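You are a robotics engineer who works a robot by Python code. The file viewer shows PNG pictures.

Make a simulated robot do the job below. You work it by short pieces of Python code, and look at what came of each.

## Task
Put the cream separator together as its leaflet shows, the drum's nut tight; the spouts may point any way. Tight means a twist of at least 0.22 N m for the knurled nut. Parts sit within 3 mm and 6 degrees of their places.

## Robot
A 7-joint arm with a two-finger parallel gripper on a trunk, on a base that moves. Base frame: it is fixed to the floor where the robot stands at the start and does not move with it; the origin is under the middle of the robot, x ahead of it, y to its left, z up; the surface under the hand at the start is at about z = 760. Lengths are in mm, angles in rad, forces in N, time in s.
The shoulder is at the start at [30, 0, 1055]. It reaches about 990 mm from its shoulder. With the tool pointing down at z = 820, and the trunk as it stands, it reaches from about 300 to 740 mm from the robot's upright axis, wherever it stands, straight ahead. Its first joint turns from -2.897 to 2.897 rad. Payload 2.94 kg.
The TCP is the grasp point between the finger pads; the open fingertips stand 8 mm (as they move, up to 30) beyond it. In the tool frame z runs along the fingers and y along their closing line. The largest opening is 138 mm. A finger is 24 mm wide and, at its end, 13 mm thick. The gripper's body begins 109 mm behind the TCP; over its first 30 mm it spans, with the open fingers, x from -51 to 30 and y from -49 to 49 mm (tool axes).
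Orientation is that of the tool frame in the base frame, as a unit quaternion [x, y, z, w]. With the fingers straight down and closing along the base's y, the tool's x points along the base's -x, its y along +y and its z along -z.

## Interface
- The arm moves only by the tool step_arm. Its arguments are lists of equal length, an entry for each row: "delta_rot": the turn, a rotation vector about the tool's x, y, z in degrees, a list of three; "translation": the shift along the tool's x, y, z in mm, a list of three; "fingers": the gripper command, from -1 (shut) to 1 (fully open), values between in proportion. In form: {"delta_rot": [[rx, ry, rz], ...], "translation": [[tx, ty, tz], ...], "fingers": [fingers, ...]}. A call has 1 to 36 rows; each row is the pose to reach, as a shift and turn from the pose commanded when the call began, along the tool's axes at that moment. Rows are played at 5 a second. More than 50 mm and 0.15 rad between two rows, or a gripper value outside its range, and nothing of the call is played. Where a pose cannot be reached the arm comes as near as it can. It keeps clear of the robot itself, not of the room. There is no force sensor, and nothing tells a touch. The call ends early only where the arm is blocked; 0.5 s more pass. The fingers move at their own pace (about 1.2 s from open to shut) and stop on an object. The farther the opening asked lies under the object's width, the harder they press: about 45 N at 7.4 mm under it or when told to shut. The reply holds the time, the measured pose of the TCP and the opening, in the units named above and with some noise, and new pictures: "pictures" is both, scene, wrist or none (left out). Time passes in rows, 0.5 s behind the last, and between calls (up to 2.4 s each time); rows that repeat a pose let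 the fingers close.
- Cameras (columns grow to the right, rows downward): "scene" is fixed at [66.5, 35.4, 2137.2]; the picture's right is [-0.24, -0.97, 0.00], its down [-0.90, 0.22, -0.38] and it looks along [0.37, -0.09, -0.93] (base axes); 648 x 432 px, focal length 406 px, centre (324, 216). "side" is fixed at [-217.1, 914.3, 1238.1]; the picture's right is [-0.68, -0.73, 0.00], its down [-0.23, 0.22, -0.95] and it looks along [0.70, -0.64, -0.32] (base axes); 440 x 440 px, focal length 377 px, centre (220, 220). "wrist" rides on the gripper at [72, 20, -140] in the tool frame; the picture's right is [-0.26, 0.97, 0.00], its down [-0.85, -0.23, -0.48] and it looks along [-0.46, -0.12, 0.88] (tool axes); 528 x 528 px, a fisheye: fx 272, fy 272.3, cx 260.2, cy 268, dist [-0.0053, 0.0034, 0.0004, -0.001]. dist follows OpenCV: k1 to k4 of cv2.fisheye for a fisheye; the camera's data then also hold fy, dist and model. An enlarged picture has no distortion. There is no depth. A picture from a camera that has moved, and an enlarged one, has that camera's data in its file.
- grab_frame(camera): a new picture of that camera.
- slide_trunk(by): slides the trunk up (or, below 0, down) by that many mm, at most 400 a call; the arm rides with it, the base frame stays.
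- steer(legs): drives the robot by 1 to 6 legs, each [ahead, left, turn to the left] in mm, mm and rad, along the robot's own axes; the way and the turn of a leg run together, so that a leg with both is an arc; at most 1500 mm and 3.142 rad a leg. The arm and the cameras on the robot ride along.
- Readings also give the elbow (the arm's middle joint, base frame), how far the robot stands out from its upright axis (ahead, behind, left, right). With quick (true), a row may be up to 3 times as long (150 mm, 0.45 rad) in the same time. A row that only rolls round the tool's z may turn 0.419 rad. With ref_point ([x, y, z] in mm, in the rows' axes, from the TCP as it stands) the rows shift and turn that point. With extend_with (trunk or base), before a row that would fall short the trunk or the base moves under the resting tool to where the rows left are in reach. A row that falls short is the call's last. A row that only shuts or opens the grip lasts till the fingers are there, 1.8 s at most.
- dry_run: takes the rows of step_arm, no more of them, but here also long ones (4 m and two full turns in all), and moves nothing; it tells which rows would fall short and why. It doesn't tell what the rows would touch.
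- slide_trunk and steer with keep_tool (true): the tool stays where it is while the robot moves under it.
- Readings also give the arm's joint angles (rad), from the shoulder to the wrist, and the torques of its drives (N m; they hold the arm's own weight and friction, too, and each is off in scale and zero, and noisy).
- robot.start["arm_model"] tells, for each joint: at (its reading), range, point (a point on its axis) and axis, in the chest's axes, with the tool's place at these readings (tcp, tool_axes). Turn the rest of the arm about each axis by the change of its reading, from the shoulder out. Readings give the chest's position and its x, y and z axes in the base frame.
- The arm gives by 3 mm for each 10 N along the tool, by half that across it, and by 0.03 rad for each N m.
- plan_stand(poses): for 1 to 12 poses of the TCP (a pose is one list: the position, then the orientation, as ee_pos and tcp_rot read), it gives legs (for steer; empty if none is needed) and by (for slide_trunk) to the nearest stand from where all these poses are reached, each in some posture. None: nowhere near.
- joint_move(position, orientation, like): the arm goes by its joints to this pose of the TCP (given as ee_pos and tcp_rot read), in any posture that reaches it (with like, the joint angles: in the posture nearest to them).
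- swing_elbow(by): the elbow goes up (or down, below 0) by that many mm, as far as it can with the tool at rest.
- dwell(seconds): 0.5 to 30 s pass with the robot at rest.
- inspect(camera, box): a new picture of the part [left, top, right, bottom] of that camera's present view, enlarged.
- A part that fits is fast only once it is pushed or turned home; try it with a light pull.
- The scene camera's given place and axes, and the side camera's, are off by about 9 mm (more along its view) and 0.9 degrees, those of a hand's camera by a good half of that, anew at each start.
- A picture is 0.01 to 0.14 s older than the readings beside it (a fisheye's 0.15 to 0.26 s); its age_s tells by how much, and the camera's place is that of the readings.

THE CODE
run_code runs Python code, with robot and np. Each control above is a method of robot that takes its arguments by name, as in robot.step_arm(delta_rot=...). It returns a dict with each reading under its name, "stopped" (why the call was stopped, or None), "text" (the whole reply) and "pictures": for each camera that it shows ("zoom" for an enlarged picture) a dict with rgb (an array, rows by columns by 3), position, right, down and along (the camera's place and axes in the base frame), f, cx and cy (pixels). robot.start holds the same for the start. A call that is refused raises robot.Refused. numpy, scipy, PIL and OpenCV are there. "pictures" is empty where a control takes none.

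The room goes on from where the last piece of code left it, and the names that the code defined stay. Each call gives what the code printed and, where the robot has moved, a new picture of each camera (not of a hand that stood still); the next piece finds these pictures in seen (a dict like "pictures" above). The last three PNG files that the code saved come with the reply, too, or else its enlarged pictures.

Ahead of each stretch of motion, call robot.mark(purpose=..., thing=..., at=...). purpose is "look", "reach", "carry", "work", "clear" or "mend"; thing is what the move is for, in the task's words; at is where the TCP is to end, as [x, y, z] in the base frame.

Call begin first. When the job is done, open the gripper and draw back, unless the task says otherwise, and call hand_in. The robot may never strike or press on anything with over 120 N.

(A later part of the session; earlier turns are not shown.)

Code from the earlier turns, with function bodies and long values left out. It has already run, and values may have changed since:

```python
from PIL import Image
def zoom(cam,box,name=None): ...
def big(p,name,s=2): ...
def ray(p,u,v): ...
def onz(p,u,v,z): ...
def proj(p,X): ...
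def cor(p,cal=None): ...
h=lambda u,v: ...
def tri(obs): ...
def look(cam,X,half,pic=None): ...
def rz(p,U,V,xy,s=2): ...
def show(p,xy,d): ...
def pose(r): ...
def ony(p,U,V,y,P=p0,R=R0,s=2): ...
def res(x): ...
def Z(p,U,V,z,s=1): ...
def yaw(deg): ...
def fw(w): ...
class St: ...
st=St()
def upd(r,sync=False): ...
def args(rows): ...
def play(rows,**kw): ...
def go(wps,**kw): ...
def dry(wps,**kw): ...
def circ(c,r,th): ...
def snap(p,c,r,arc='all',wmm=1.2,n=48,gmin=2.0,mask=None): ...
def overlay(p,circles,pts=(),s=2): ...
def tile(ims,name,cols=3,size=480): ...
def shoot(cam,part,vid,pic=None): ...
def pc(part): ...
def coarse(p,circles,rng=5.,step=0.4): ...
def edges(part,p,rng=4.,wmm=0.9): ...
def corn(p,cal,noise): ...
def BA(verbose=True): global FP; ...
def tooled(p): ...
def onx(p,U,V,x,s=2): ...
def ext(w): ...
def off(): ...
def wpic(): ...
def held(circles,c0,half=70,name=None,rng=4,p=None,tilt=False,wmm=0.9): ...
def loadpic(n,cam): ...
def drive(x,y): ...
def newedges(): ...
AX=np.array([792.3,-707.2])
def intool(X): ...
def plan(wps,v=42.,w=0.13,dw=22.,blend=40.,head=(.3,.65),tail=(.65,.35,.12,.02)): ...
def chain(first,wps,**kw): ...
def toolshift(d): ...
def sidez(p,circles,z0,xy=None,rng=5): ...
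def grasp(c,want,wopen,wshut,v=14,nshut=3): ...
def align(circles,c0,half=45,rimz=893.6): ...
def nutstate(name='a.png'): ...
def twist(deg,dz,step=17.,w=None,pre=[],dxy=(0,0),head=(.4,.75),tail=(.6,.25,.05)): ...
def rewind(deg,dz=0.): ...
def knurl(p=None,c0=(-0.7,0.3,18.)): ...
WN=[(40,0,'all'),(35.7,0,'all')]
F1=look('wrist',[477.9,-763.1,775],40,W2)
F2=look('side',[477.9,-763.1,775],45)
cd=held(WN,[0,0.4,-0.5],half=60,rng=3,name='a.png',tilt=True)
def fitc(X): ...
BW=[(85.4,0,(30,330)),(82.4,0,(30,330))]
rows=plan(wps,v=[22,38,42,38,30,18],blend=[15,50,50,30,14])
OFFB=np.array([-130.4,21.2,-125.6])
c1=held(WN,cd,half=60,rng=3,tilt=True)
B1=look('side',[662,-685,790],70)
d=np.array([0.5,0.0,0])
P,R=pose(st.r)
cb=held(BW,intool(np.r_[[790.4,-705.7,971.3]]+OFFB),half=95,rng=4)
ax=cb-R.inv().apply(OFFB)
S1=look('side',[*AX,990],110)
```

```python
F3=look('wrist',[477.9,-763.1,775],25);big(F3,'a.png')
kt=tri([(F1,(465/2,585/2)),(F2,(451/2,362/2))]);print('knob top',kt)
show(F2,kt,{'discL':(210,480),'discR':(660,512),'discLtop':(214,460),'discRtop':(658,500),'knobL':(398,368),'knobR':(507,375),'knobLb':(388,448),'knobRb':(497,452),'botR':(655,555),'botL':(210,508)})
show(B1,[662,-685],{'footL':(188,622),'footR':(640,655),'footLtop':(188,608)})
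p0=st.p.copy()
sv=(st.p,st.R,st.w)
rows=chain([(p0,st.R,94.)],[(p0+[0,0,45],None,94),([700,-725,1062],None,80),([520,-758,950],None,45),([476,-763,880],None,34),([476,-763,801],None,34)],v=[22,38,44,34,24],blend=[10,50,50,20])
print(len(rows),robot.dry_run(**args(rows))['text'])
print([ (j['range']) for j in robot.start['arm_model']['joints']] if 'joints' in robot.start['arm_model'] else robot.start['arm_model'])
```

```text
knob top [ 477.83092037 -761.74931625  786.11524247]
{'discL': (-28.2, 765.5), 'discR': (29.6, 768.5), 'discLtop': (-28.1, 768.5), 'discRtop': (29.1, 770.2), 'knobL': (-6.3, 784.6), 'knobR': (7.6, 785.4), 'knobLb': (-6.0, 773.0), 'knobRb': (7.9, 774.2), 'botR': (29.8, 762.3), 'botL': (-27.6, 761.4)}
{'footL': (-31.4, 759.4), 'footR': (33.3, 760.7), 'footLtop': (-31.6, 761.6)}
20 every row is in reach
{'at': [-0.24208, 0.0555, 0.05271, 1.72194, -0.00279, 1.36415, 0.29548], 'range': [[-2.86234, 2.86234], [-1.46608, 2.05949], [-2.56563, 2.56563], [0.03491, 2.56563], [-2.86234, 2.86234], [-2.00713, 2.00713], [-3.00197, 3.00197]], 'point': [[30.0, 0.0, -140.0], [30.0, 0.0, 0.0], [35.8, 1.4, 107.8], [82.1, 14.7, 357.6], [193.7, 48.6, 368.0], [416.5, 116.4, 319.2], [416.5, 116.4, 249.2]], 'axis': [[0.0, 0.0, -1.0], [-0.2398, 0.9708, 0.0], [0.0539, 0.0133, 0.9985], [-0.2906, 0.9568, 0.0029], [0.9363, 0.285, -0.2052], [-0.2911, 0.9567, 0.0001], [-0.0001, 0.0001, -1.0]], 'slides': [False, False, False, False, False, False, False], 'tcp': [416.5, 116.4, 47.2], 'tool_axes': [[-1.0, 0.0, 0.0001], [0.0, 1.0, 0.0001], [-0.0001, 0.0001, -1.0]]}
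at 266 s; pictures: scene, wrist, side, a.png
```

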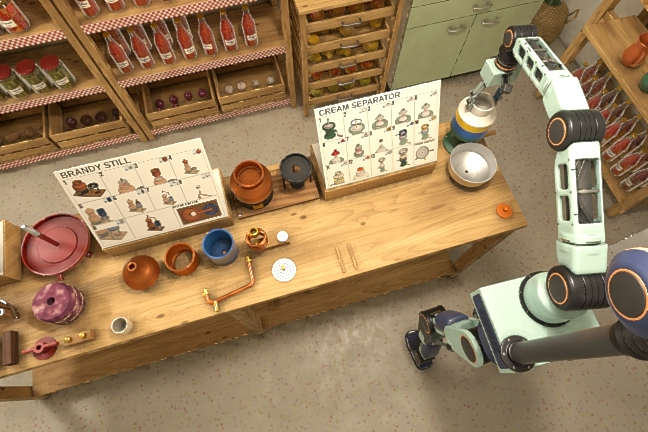

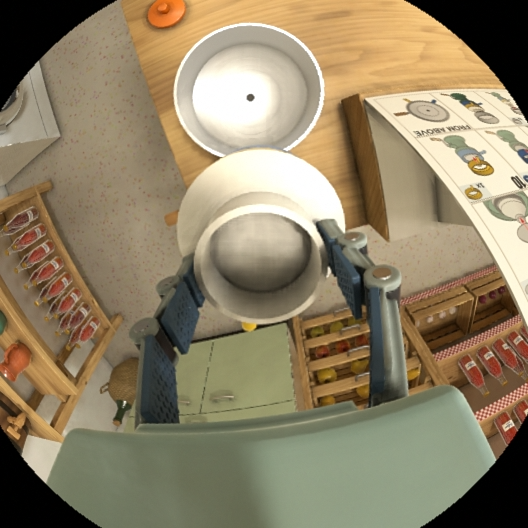

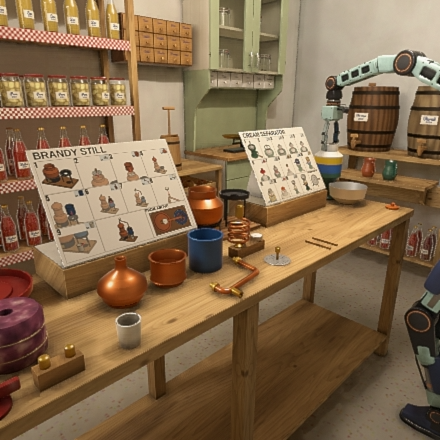

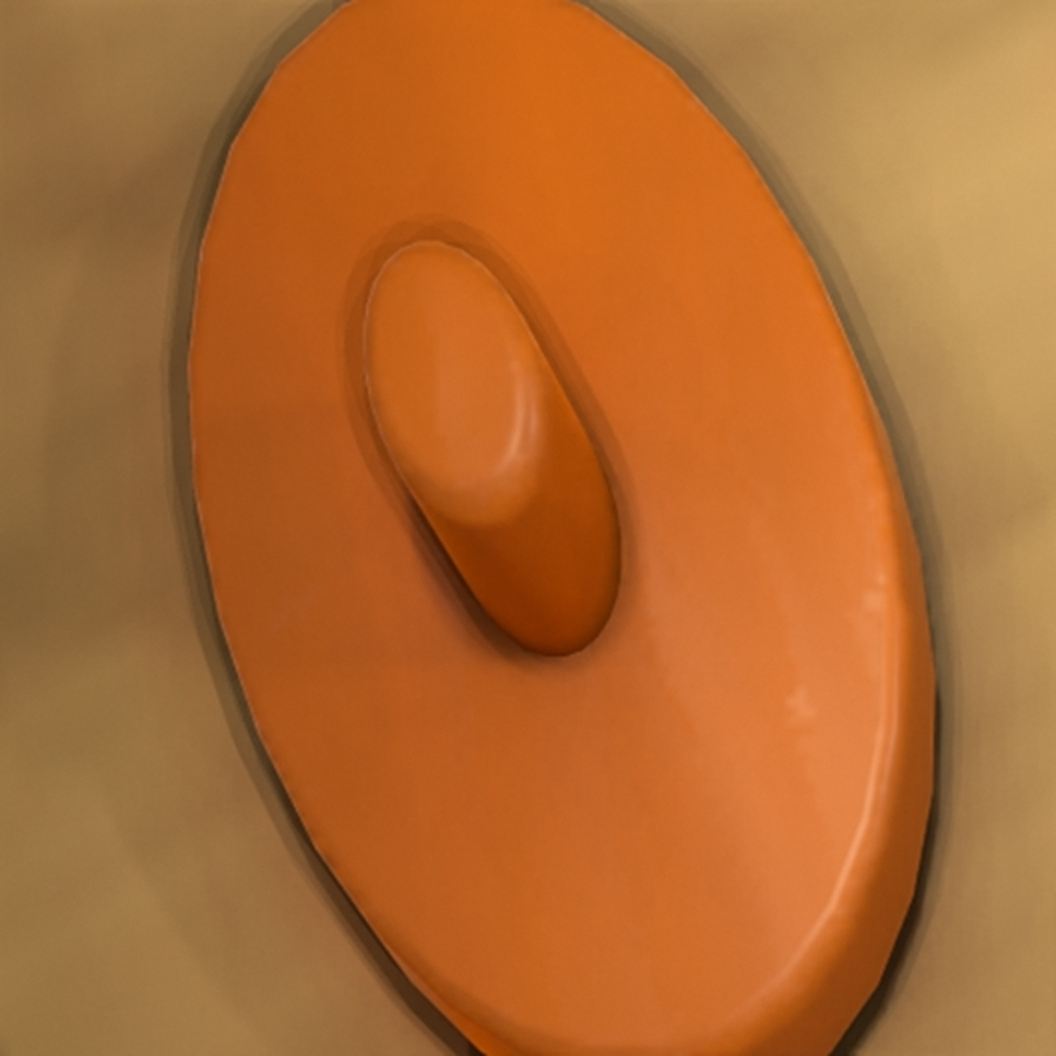

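```python
robot.mark(purpose='clear',thing='white float chamber',at=[float(p0[0]),float(p0[1]),float(p0[2]+44)])
r=play(chain([(p0,st.R,94.)]*2,[(p0+[0,0,44],None,94)],v=22,tail=(.7,.3)))
robot.mark(purpose='reach',thing='orange float',at=[477.8,-762.,803.])
r=go([([700,-725,1062],None,80),([520,-758,955],None,45),([475.5,-762,890],None,34),([475.5,-762,838],None,34)],v=[38,44,34,22],blend=[50,50,20],head=(.4,.75))
FL=[(29,17.5,'all'),(7,1.3,(110,250)),(7,12.5,(-70,70))]
cfl=held(FL,intool([477.8,-762.3,786]),half=42,rng=5,name='a.png')
big(wpic(),'w.png')
```

```text
t 267.6 pos [ 792.  -706.  1065.6] yaw/tilt [-0.11  0.11  0.  ] grip 93.9 cmd-meas [-3.2  0.4 -0.8] stopped None
   q [0.166, 1.004, 0.028, 0.754, -0.024, 1.389, -0.147] tau [-0.32, -24.92, -0.15, -7.01, -0.14, 0.16, -0.09] base [100.4, -599.9, 0.0] chest [98.3, -599.2, 1202.8]
t 271.2 pos [ 476.5 -762.7  836.5] yaw/tilt [ 0.11 -0.23 -0.11] grip 33.4 cmd-meas [-1.   0.7  1.5] stopped None
   q [0.436, 0.754, 0.005, 2.159, -0.021, 0.225, -0.414] tau [-0.24, -16.32, -0.23, -2.0, -0.11, 0.0, -0.07] base [100.4, -599.9, 0.0] chest [98.3, -599.3, 1202.8]
in tool frame [ 0.48  0.13 52.28] tilt [0. 0.] median px 0.33
at 271 s; pictures: scene, wrist, side, a.png, w.png
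```

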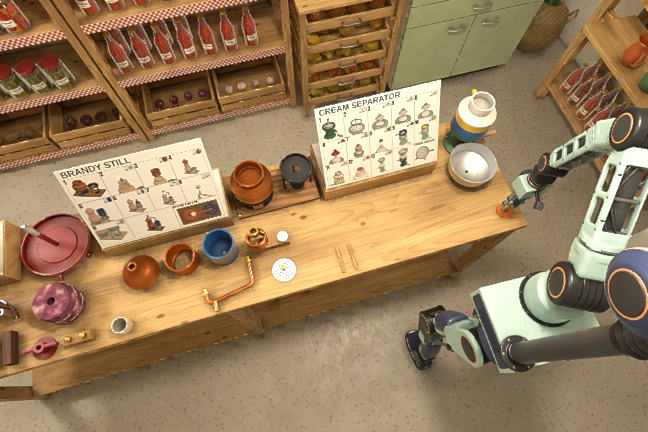

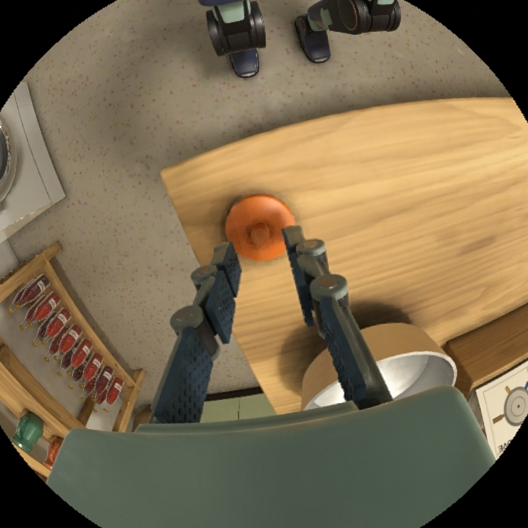

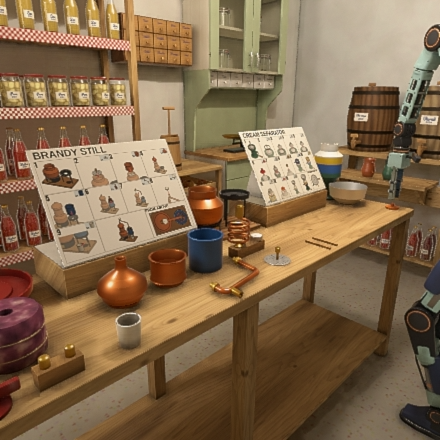

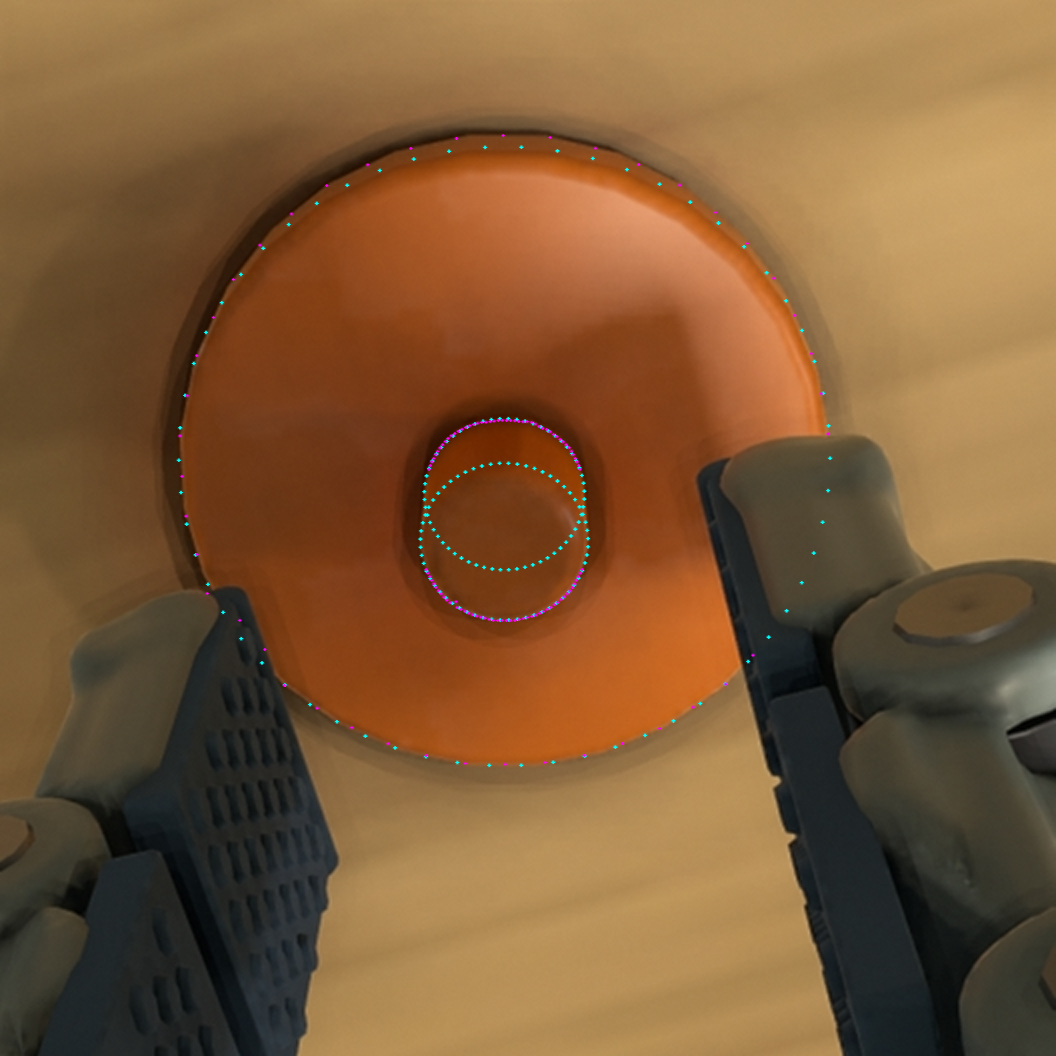

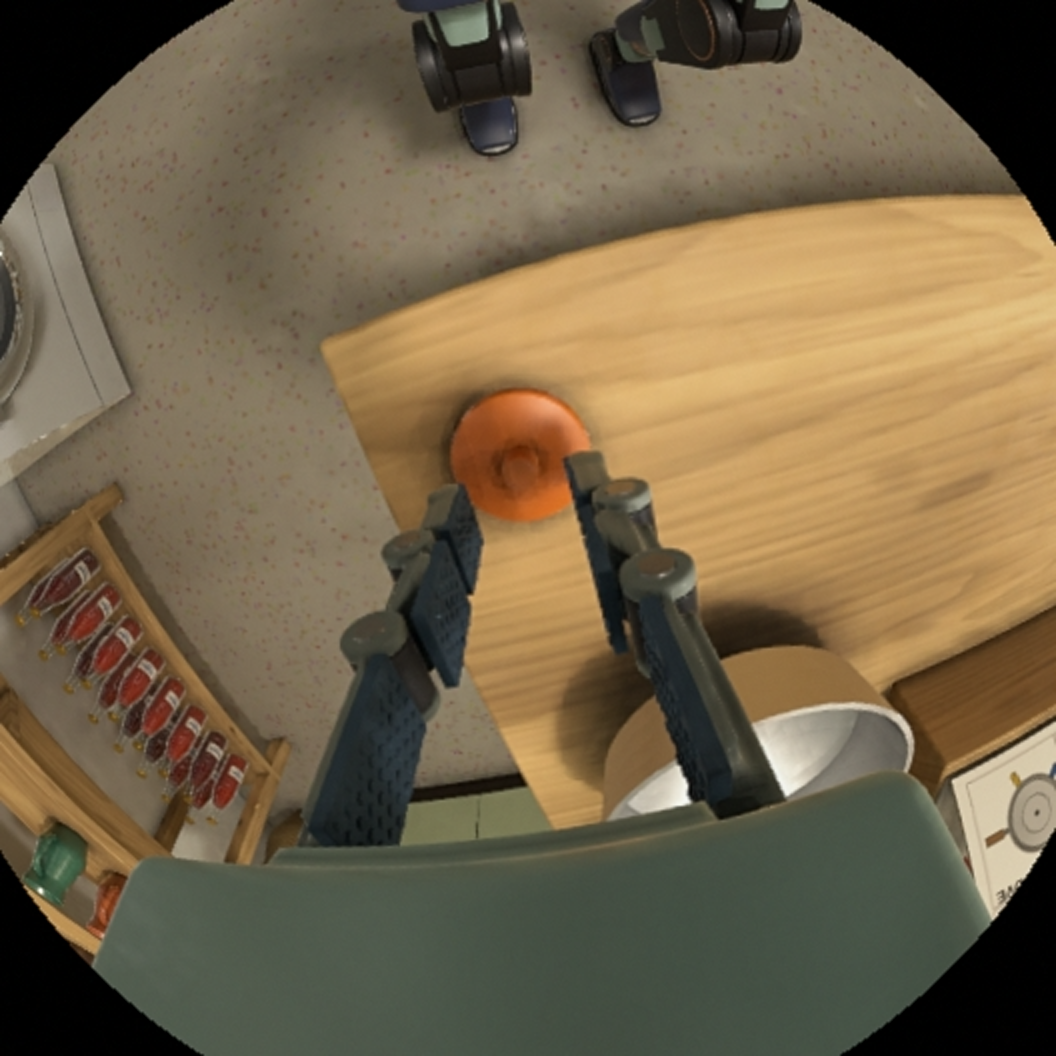

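```python
F4=look('side',[477.8,-762,800],45);big(F4,'a.png')
```

```text
at 271 s; pictures: a.png
```

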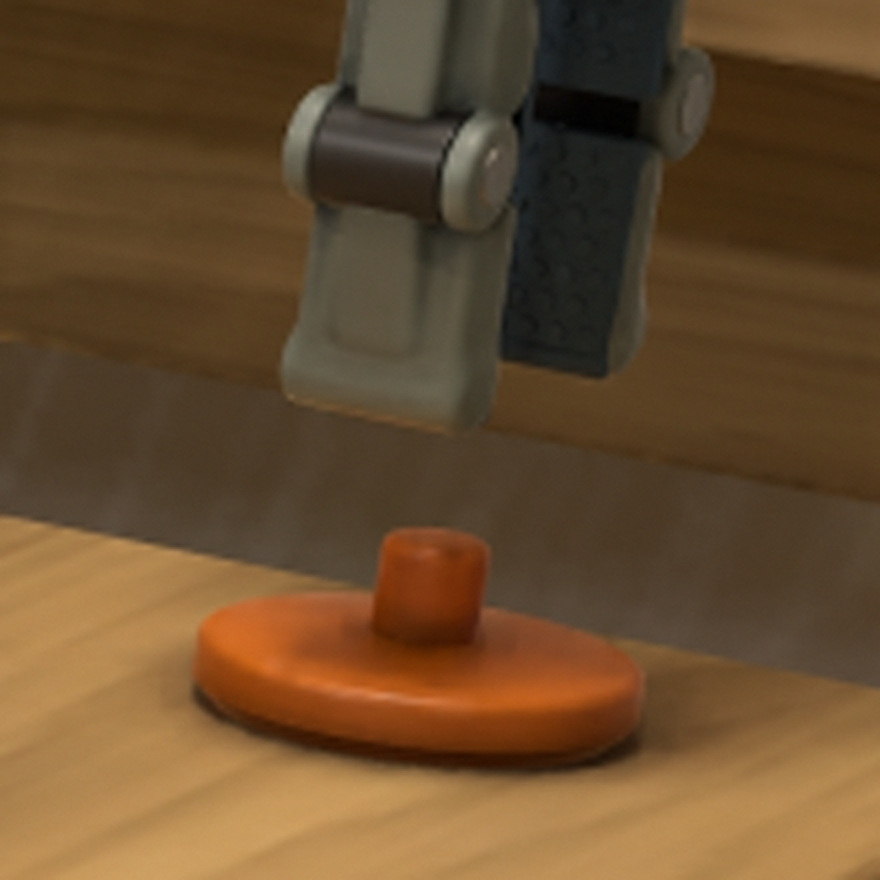

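```python
r=grasp(cfl,[0,0.4,18.6],26,9,v=12,nshut=3)
F4=look('side',[477.8,-762,785],45);big(F4,'b.png')
FL2=[(29,17.5,(130,230)),(29,24,(-50,50)),(7,1.3,(140,220)),(7,12.5,(-40,40))]
cd=held(FL2,[0,0.4,18.6],half=42,rng=2,name='a.png')
```

```text
t 273.7 pos [ 474.5 -762.3  804.3] yaw/tilt [ 0.    0.34 -0.  ] grip 13.6 cmd-meas [0.5 0.  0. ] stopped None
   q [0.436, 0.85, 0.003, 2.124, -0.024, 0.173, -0.414] tau [-0.27, -16.8, -0.31, -1.45, -0.12, 0.14, -0.11] base [100.4, -599.9, 0.0] chest [98.3, -599.2, 1202.8]
in tool frame [-1.9   0.2  19.79] tilt [-0. -0.] median px 0.62
at 274 s; pictures: scene, wrist, side, b.png, a.png
```

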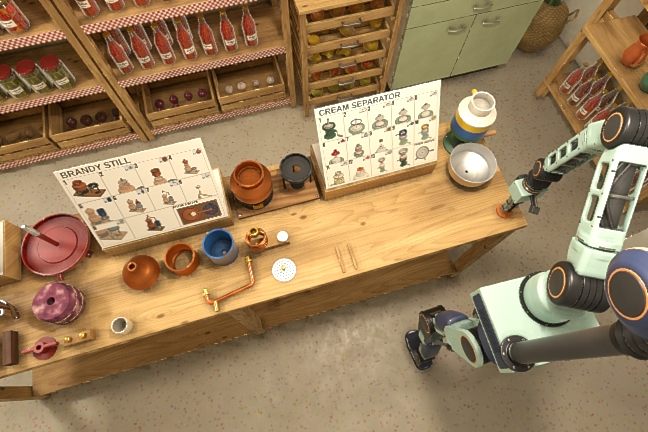

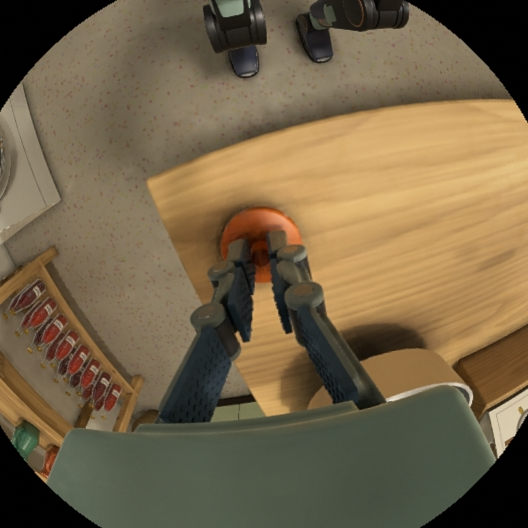

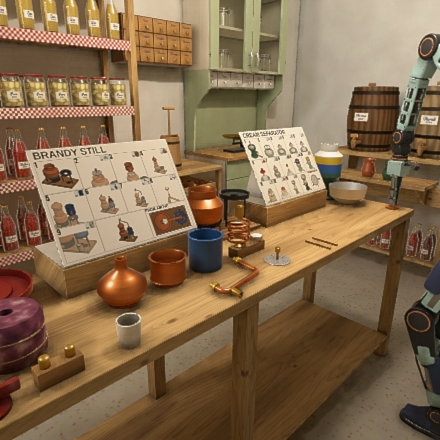

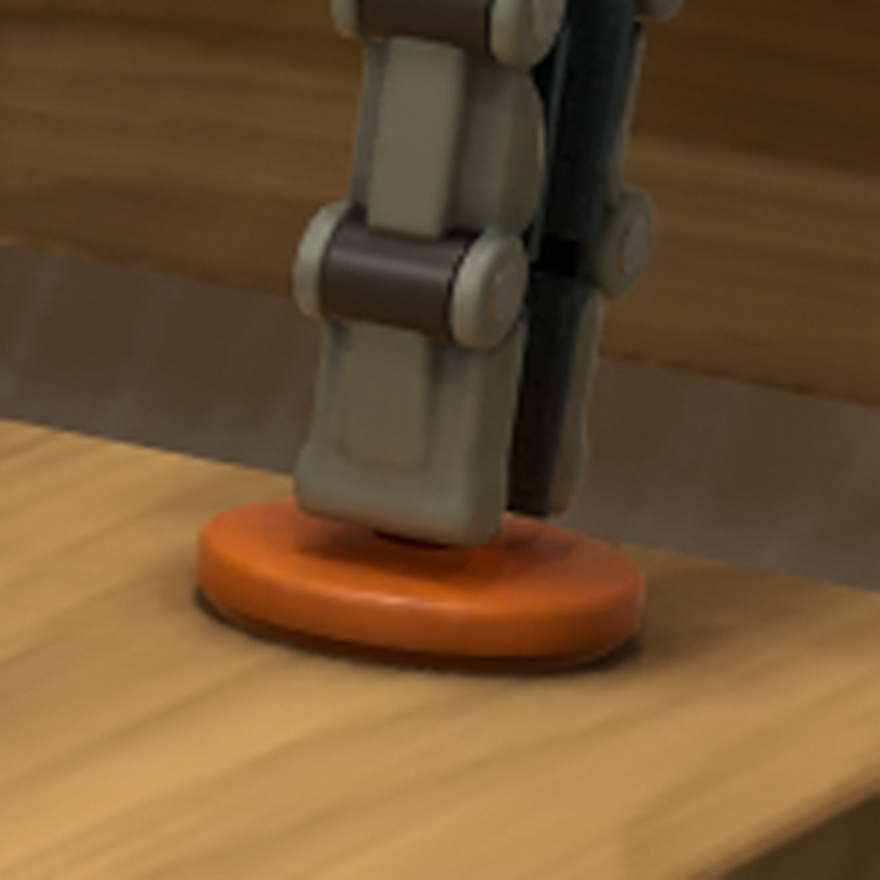

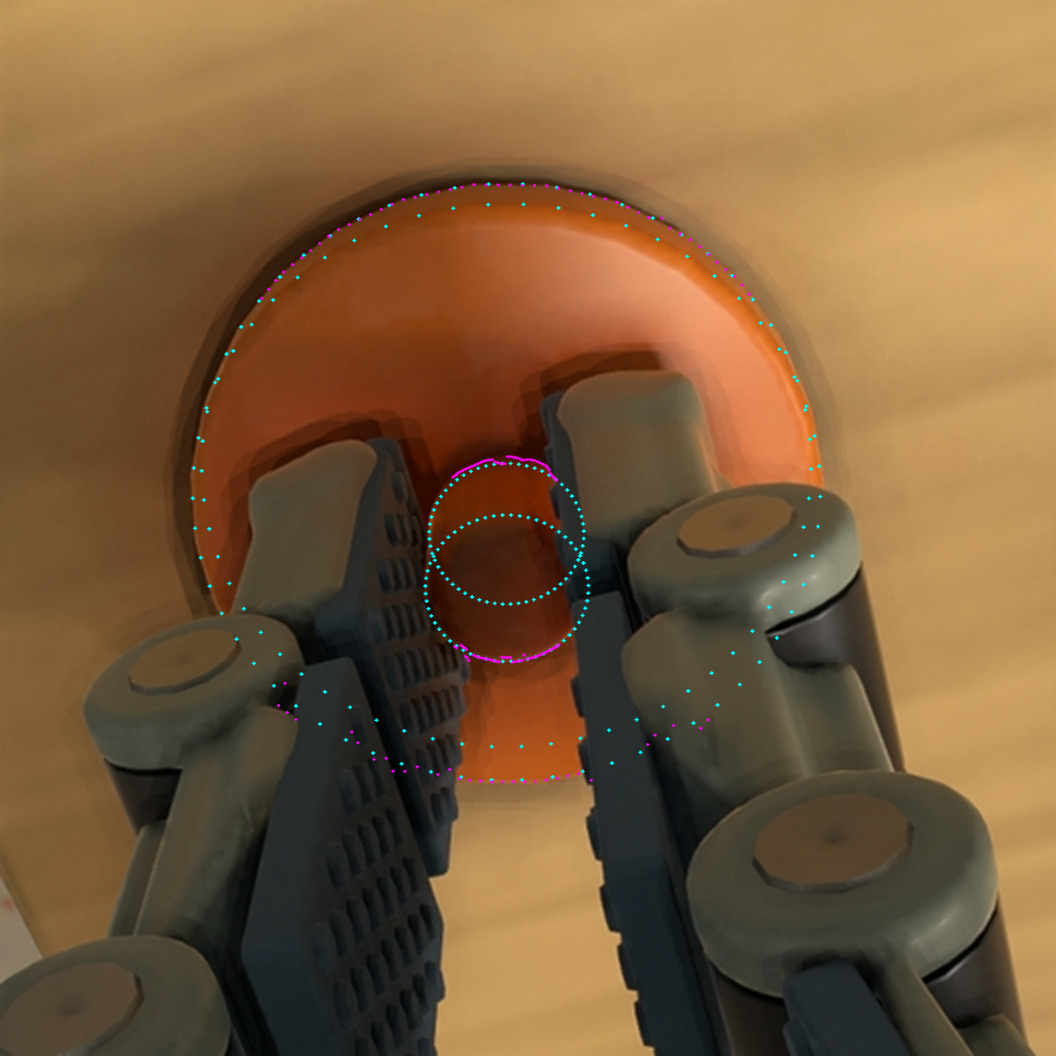

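```python
wps=[(st.p+[0,0,40],),([495,-758,950],),([630,-732,1085],),([720,-715,1095],),([786.6,-705.4,1095],),([786.6,-705.4,1078],)]
rows=plan(wps,v=[20,38,42,36,28,14],blend=[15,50,50,30,10]);d=robot.dry_run(**args(rows));print(len(rows),d['text'])
if 'every row' in d['text']:
    robot.mark(purpose='carry',thing='orange float',at=[786.6,-705.4,1035.])
    r=play(rows)
    c1=held(FL2,cd,half=42,rng=2,name='a.png')
    c2=held([(40,0,(-70,70)),(35.7,0,(-70,70))],intool([791.4,-705.6,1023.4]),half=60,rng=4,name='b.png')
    big(look('side',[*AX,1040],70),'c.png')
```

```text
20 every row is in reach
t 277.8 pos [ 787.9 -704.8 1078.7] yaw/tilt [ 0.    0.23 -0.  ] grip 13.6 cmd-meas [-1.3 -0.6 -0.7] stopped None
   q [0.168, 0.986, 0.033, 0.75, -0.03, 1.41, -0.147] tau [-0.1, -25.71, -0.69, -6.37, -0.08, 0.03, -0.07] base [100.4, -599.9, 0.0] chest [98.2, -599.2, 1202.8]
in tool frame [-1.84  0.29 19.64] tilt [-0. -0.] median px 0.68
in tool frame [-2.310e+00  4.000e-02  5.483e+01] tilt [0. 0.] median px 0.17
at 278 s; pictures: scene, wrist, side, a.png, b.png, c.png
```

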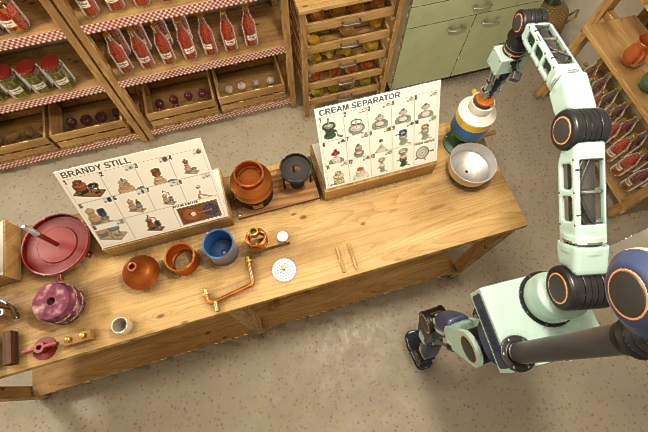

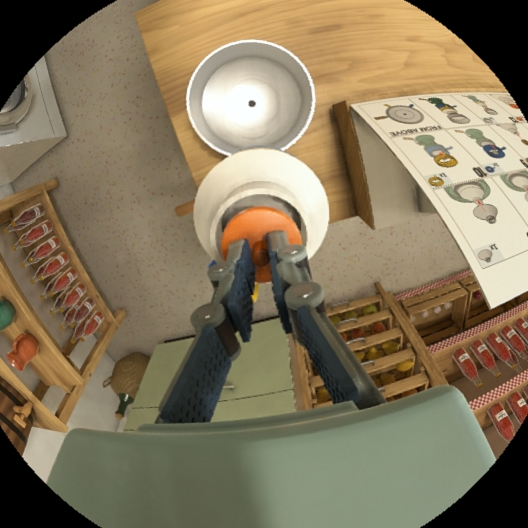

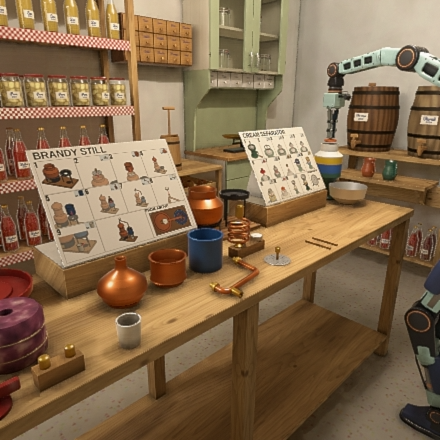

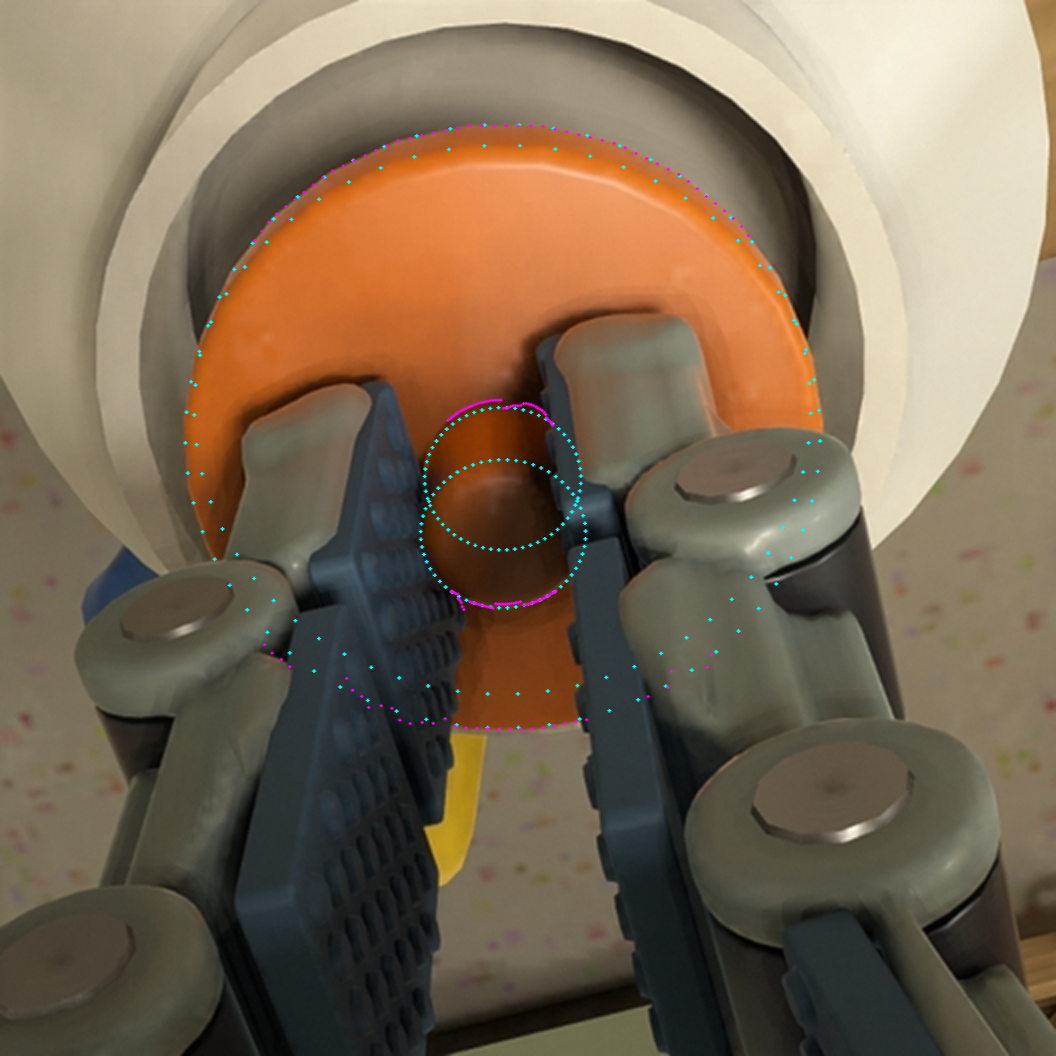

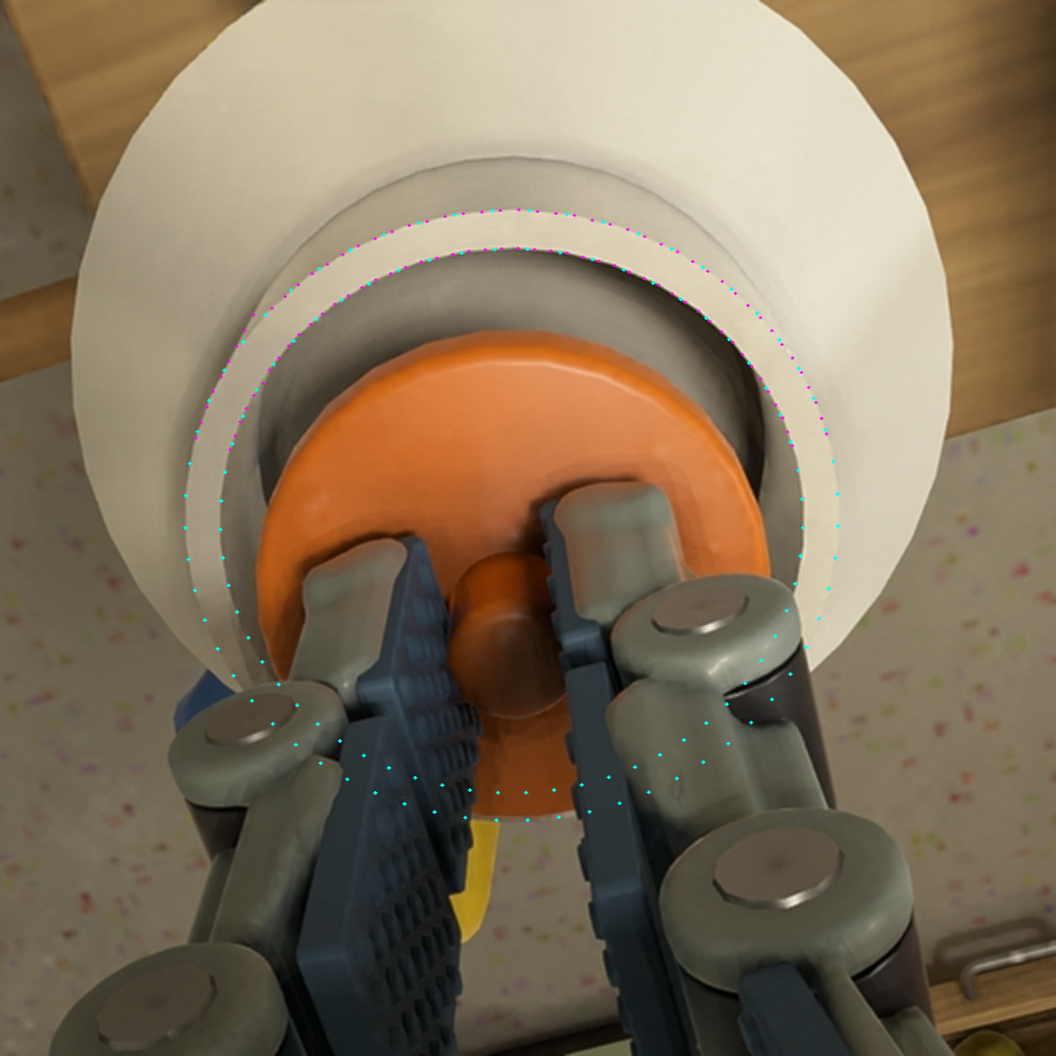

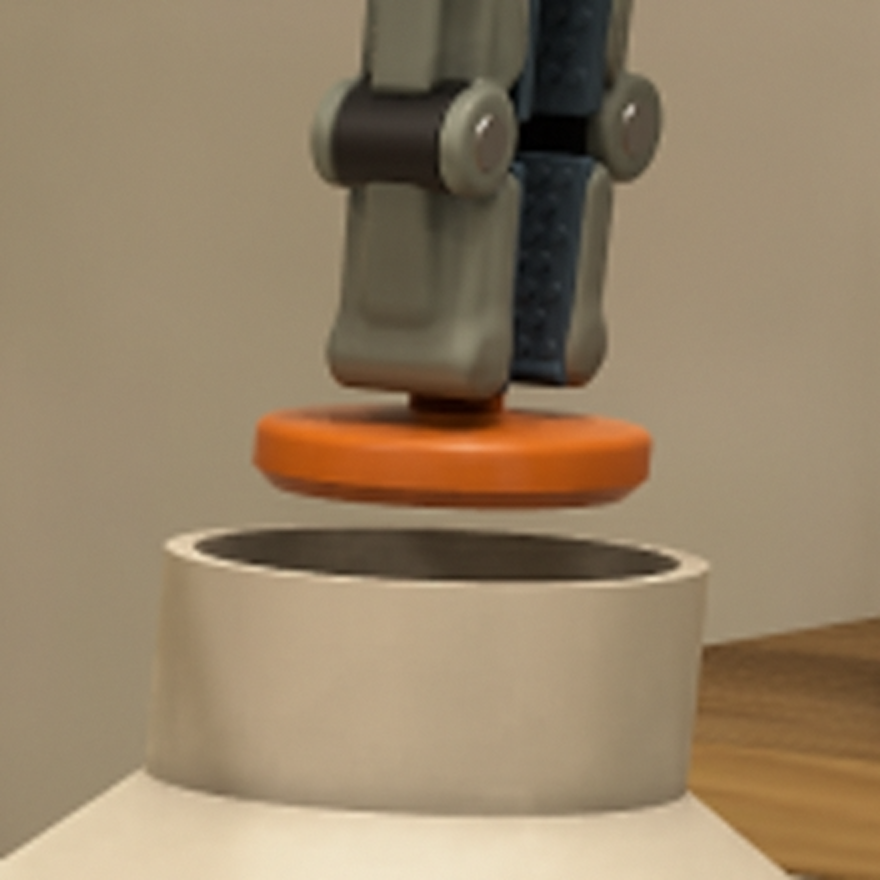

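```python
d=np.array([-0.7,-0.2,0])
r=go([(toolshift(d+[0,0,10]),),(toolshift(d+[0,0,34]),),(toolshift(d+[0,0,43.8]),)],v=[10,11,5],blend=4)
c1=held(FL2,cd,half=42,rng=2)
c2=held([(40,0,(-70,70)),(35.7,0,(-70,70))],intool([791.4,-705.6,1023.4]),half=60,rng=4,name='b.png')
print('float bottom under the mouth',c1[2]+26-c2[2],'offset',c1[:2]-c2[:2])
big(look('side',[*AX,1040],70),'c.png')
```

```text
t 280.0 pos [ 788.1 -706.2 1038.2] yaw/tilt [-0.11  0.   -0.  ] grip 13.6 cmd-meas [-0.8  0.6 -4. ] stopped None
   q [0.169, 1.011, 0.031, 0.82, -0.03, 1.312, -0.145] tau [-1.86, -20.7, -0.19, -4.41, 0.17, -0.24, -0.06] base [100.4, -599.9, 0.0] chest [96.7, -600.2, 1203.3]
in tool frame [ 0.69  0.84 14.9 ] tilt [-0. -0.] median px 0.59
in tool frame [-1.84  1.06 14.22] tilt [0. 0.] median px 0.18
float bottom under the mouth 26.672800921433385 offset [ 2.53234234 -0.21276833]
at 280 s; pictures: scene, wrist, side, b.png, c.png
```

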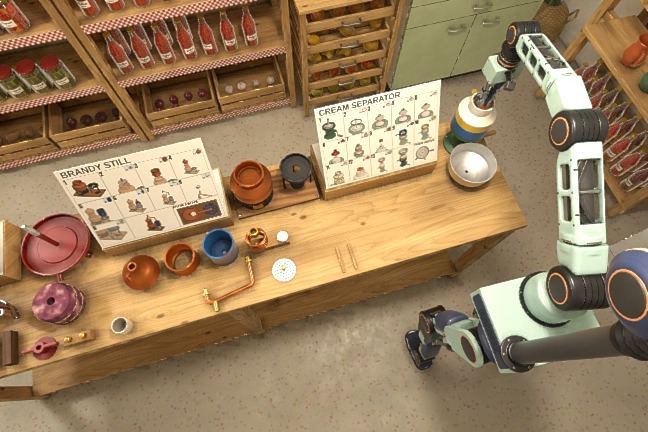

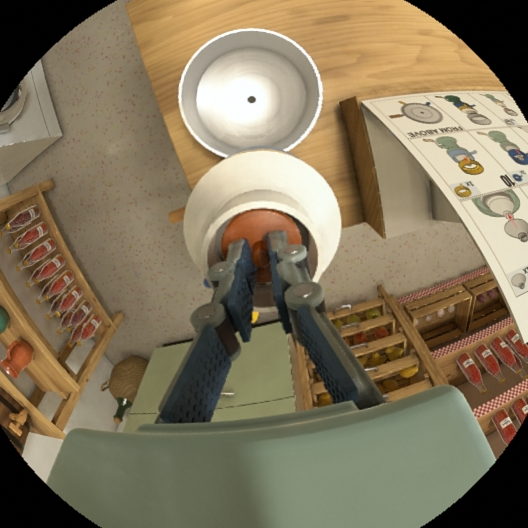

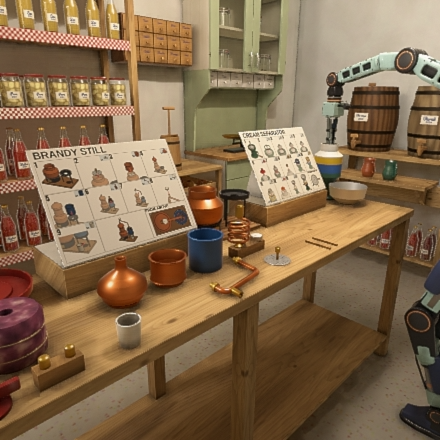

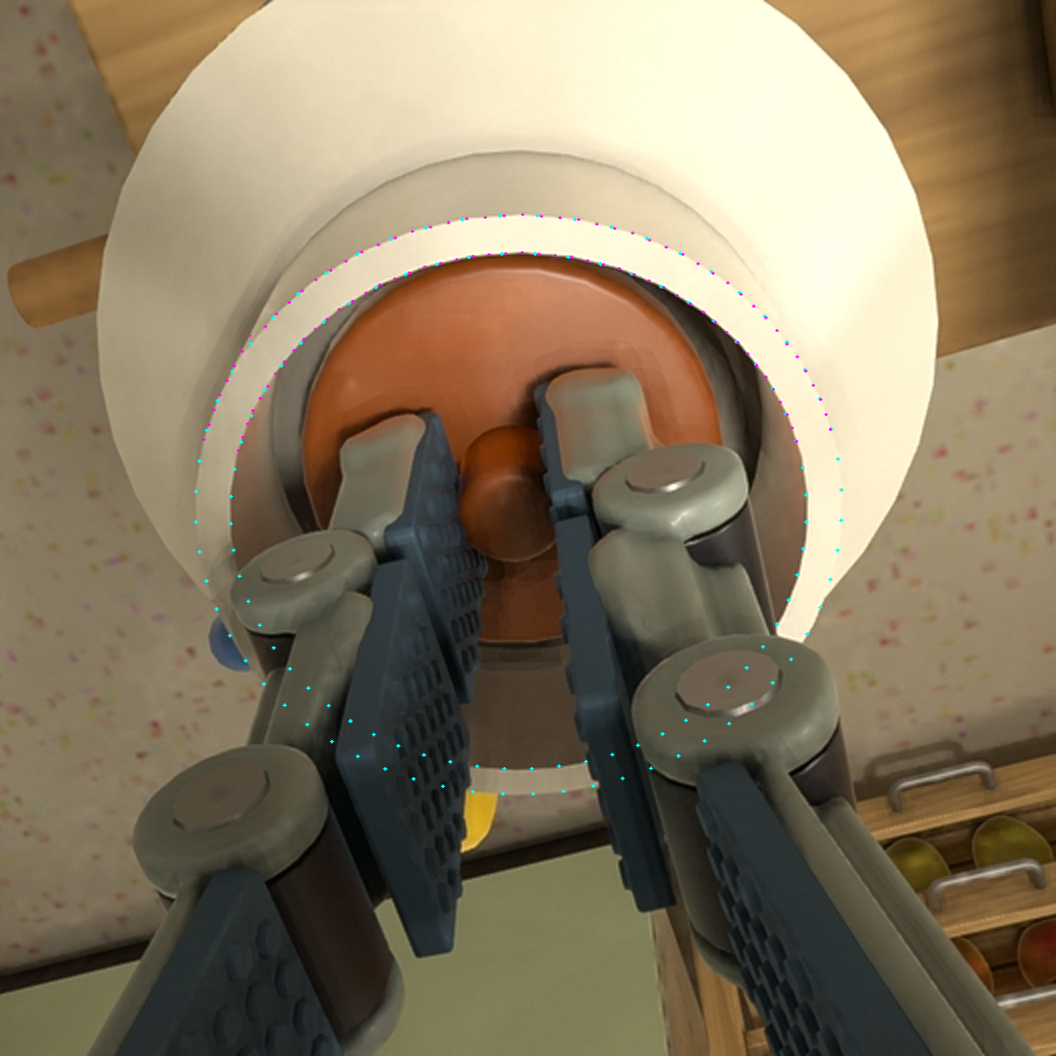

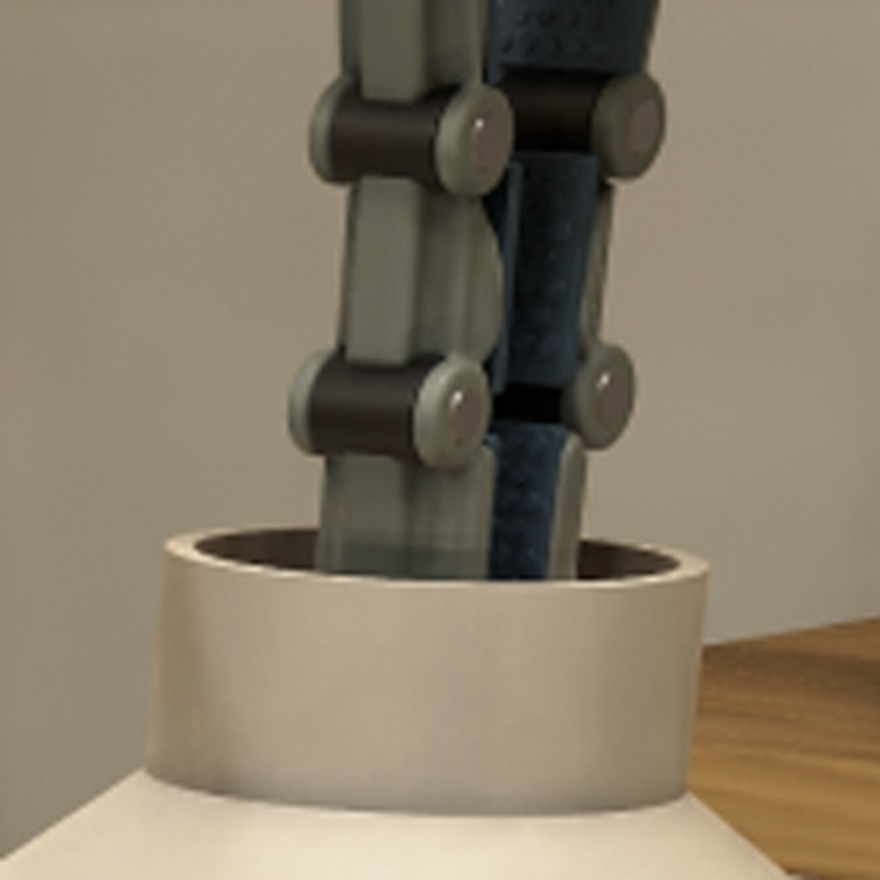

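```python
p0=st.p+[0,0,3]
robot.mark(purpose='clear',thing='orange float',at=[float(p0[0]),float(p0[1]),float(p0[2]+38)])
r=play(chain([(p0,st.R,st.w),(p0,st.R,27.),(p0,st.R,27.)],[(p0+[0,0,38],None,27)],v=16,tail=(.6,.3,.08)))
c2=held([(40,0,(-100,100)),(35.7,0,(-100,100))],intool([790.6,-705.2,1023.4]),half=60,rng=4)
FL3=[(29,17.5,(150,210)),(29,17.5,(70,100)),(29,17.5,(-100,-70)),(7,1.3,(110,250)),(7,12.5,(-70,70))]
c1=held(FL3,c2+[0,-0.5,5],half=48,rng=2,name='a.png')
print('float knob from mouth',c1-c2)
G1=look('side',[735,-700,850],90);big(G1,'b.png')
big(wpic(),'w.png')
```

```text
t 282.4 pos [ 790.1 -706.3 1076. ] yaw/tilt [-0.11  0.   -0.  ] grip 27.2 cmd-meas [-2.8  0.7 -0.8] stopped None
   q [0.168, 0.983, 0.031, 0.764, -0.028, 1.395, -0.145] tau [-0.77, -25.45, -0.18, -7.21, -0.06, 0.21, -0.09] base [100.4, -599.9, 0.0] chest [98.5, -600.1, 1203.8]
in tool frame [-1.62  0.6  50.89] tilt [0. 0.] median px 0.17
in tool frame [ 0.3   0.3  52.41] tilt [-0.  0.] median px 0.37
float knob from mouth [ 1.92013182 -0.29773012  1.52405668]
at 282 s; pictures: scene, wrist, side, a.png, b.png, w.png
```

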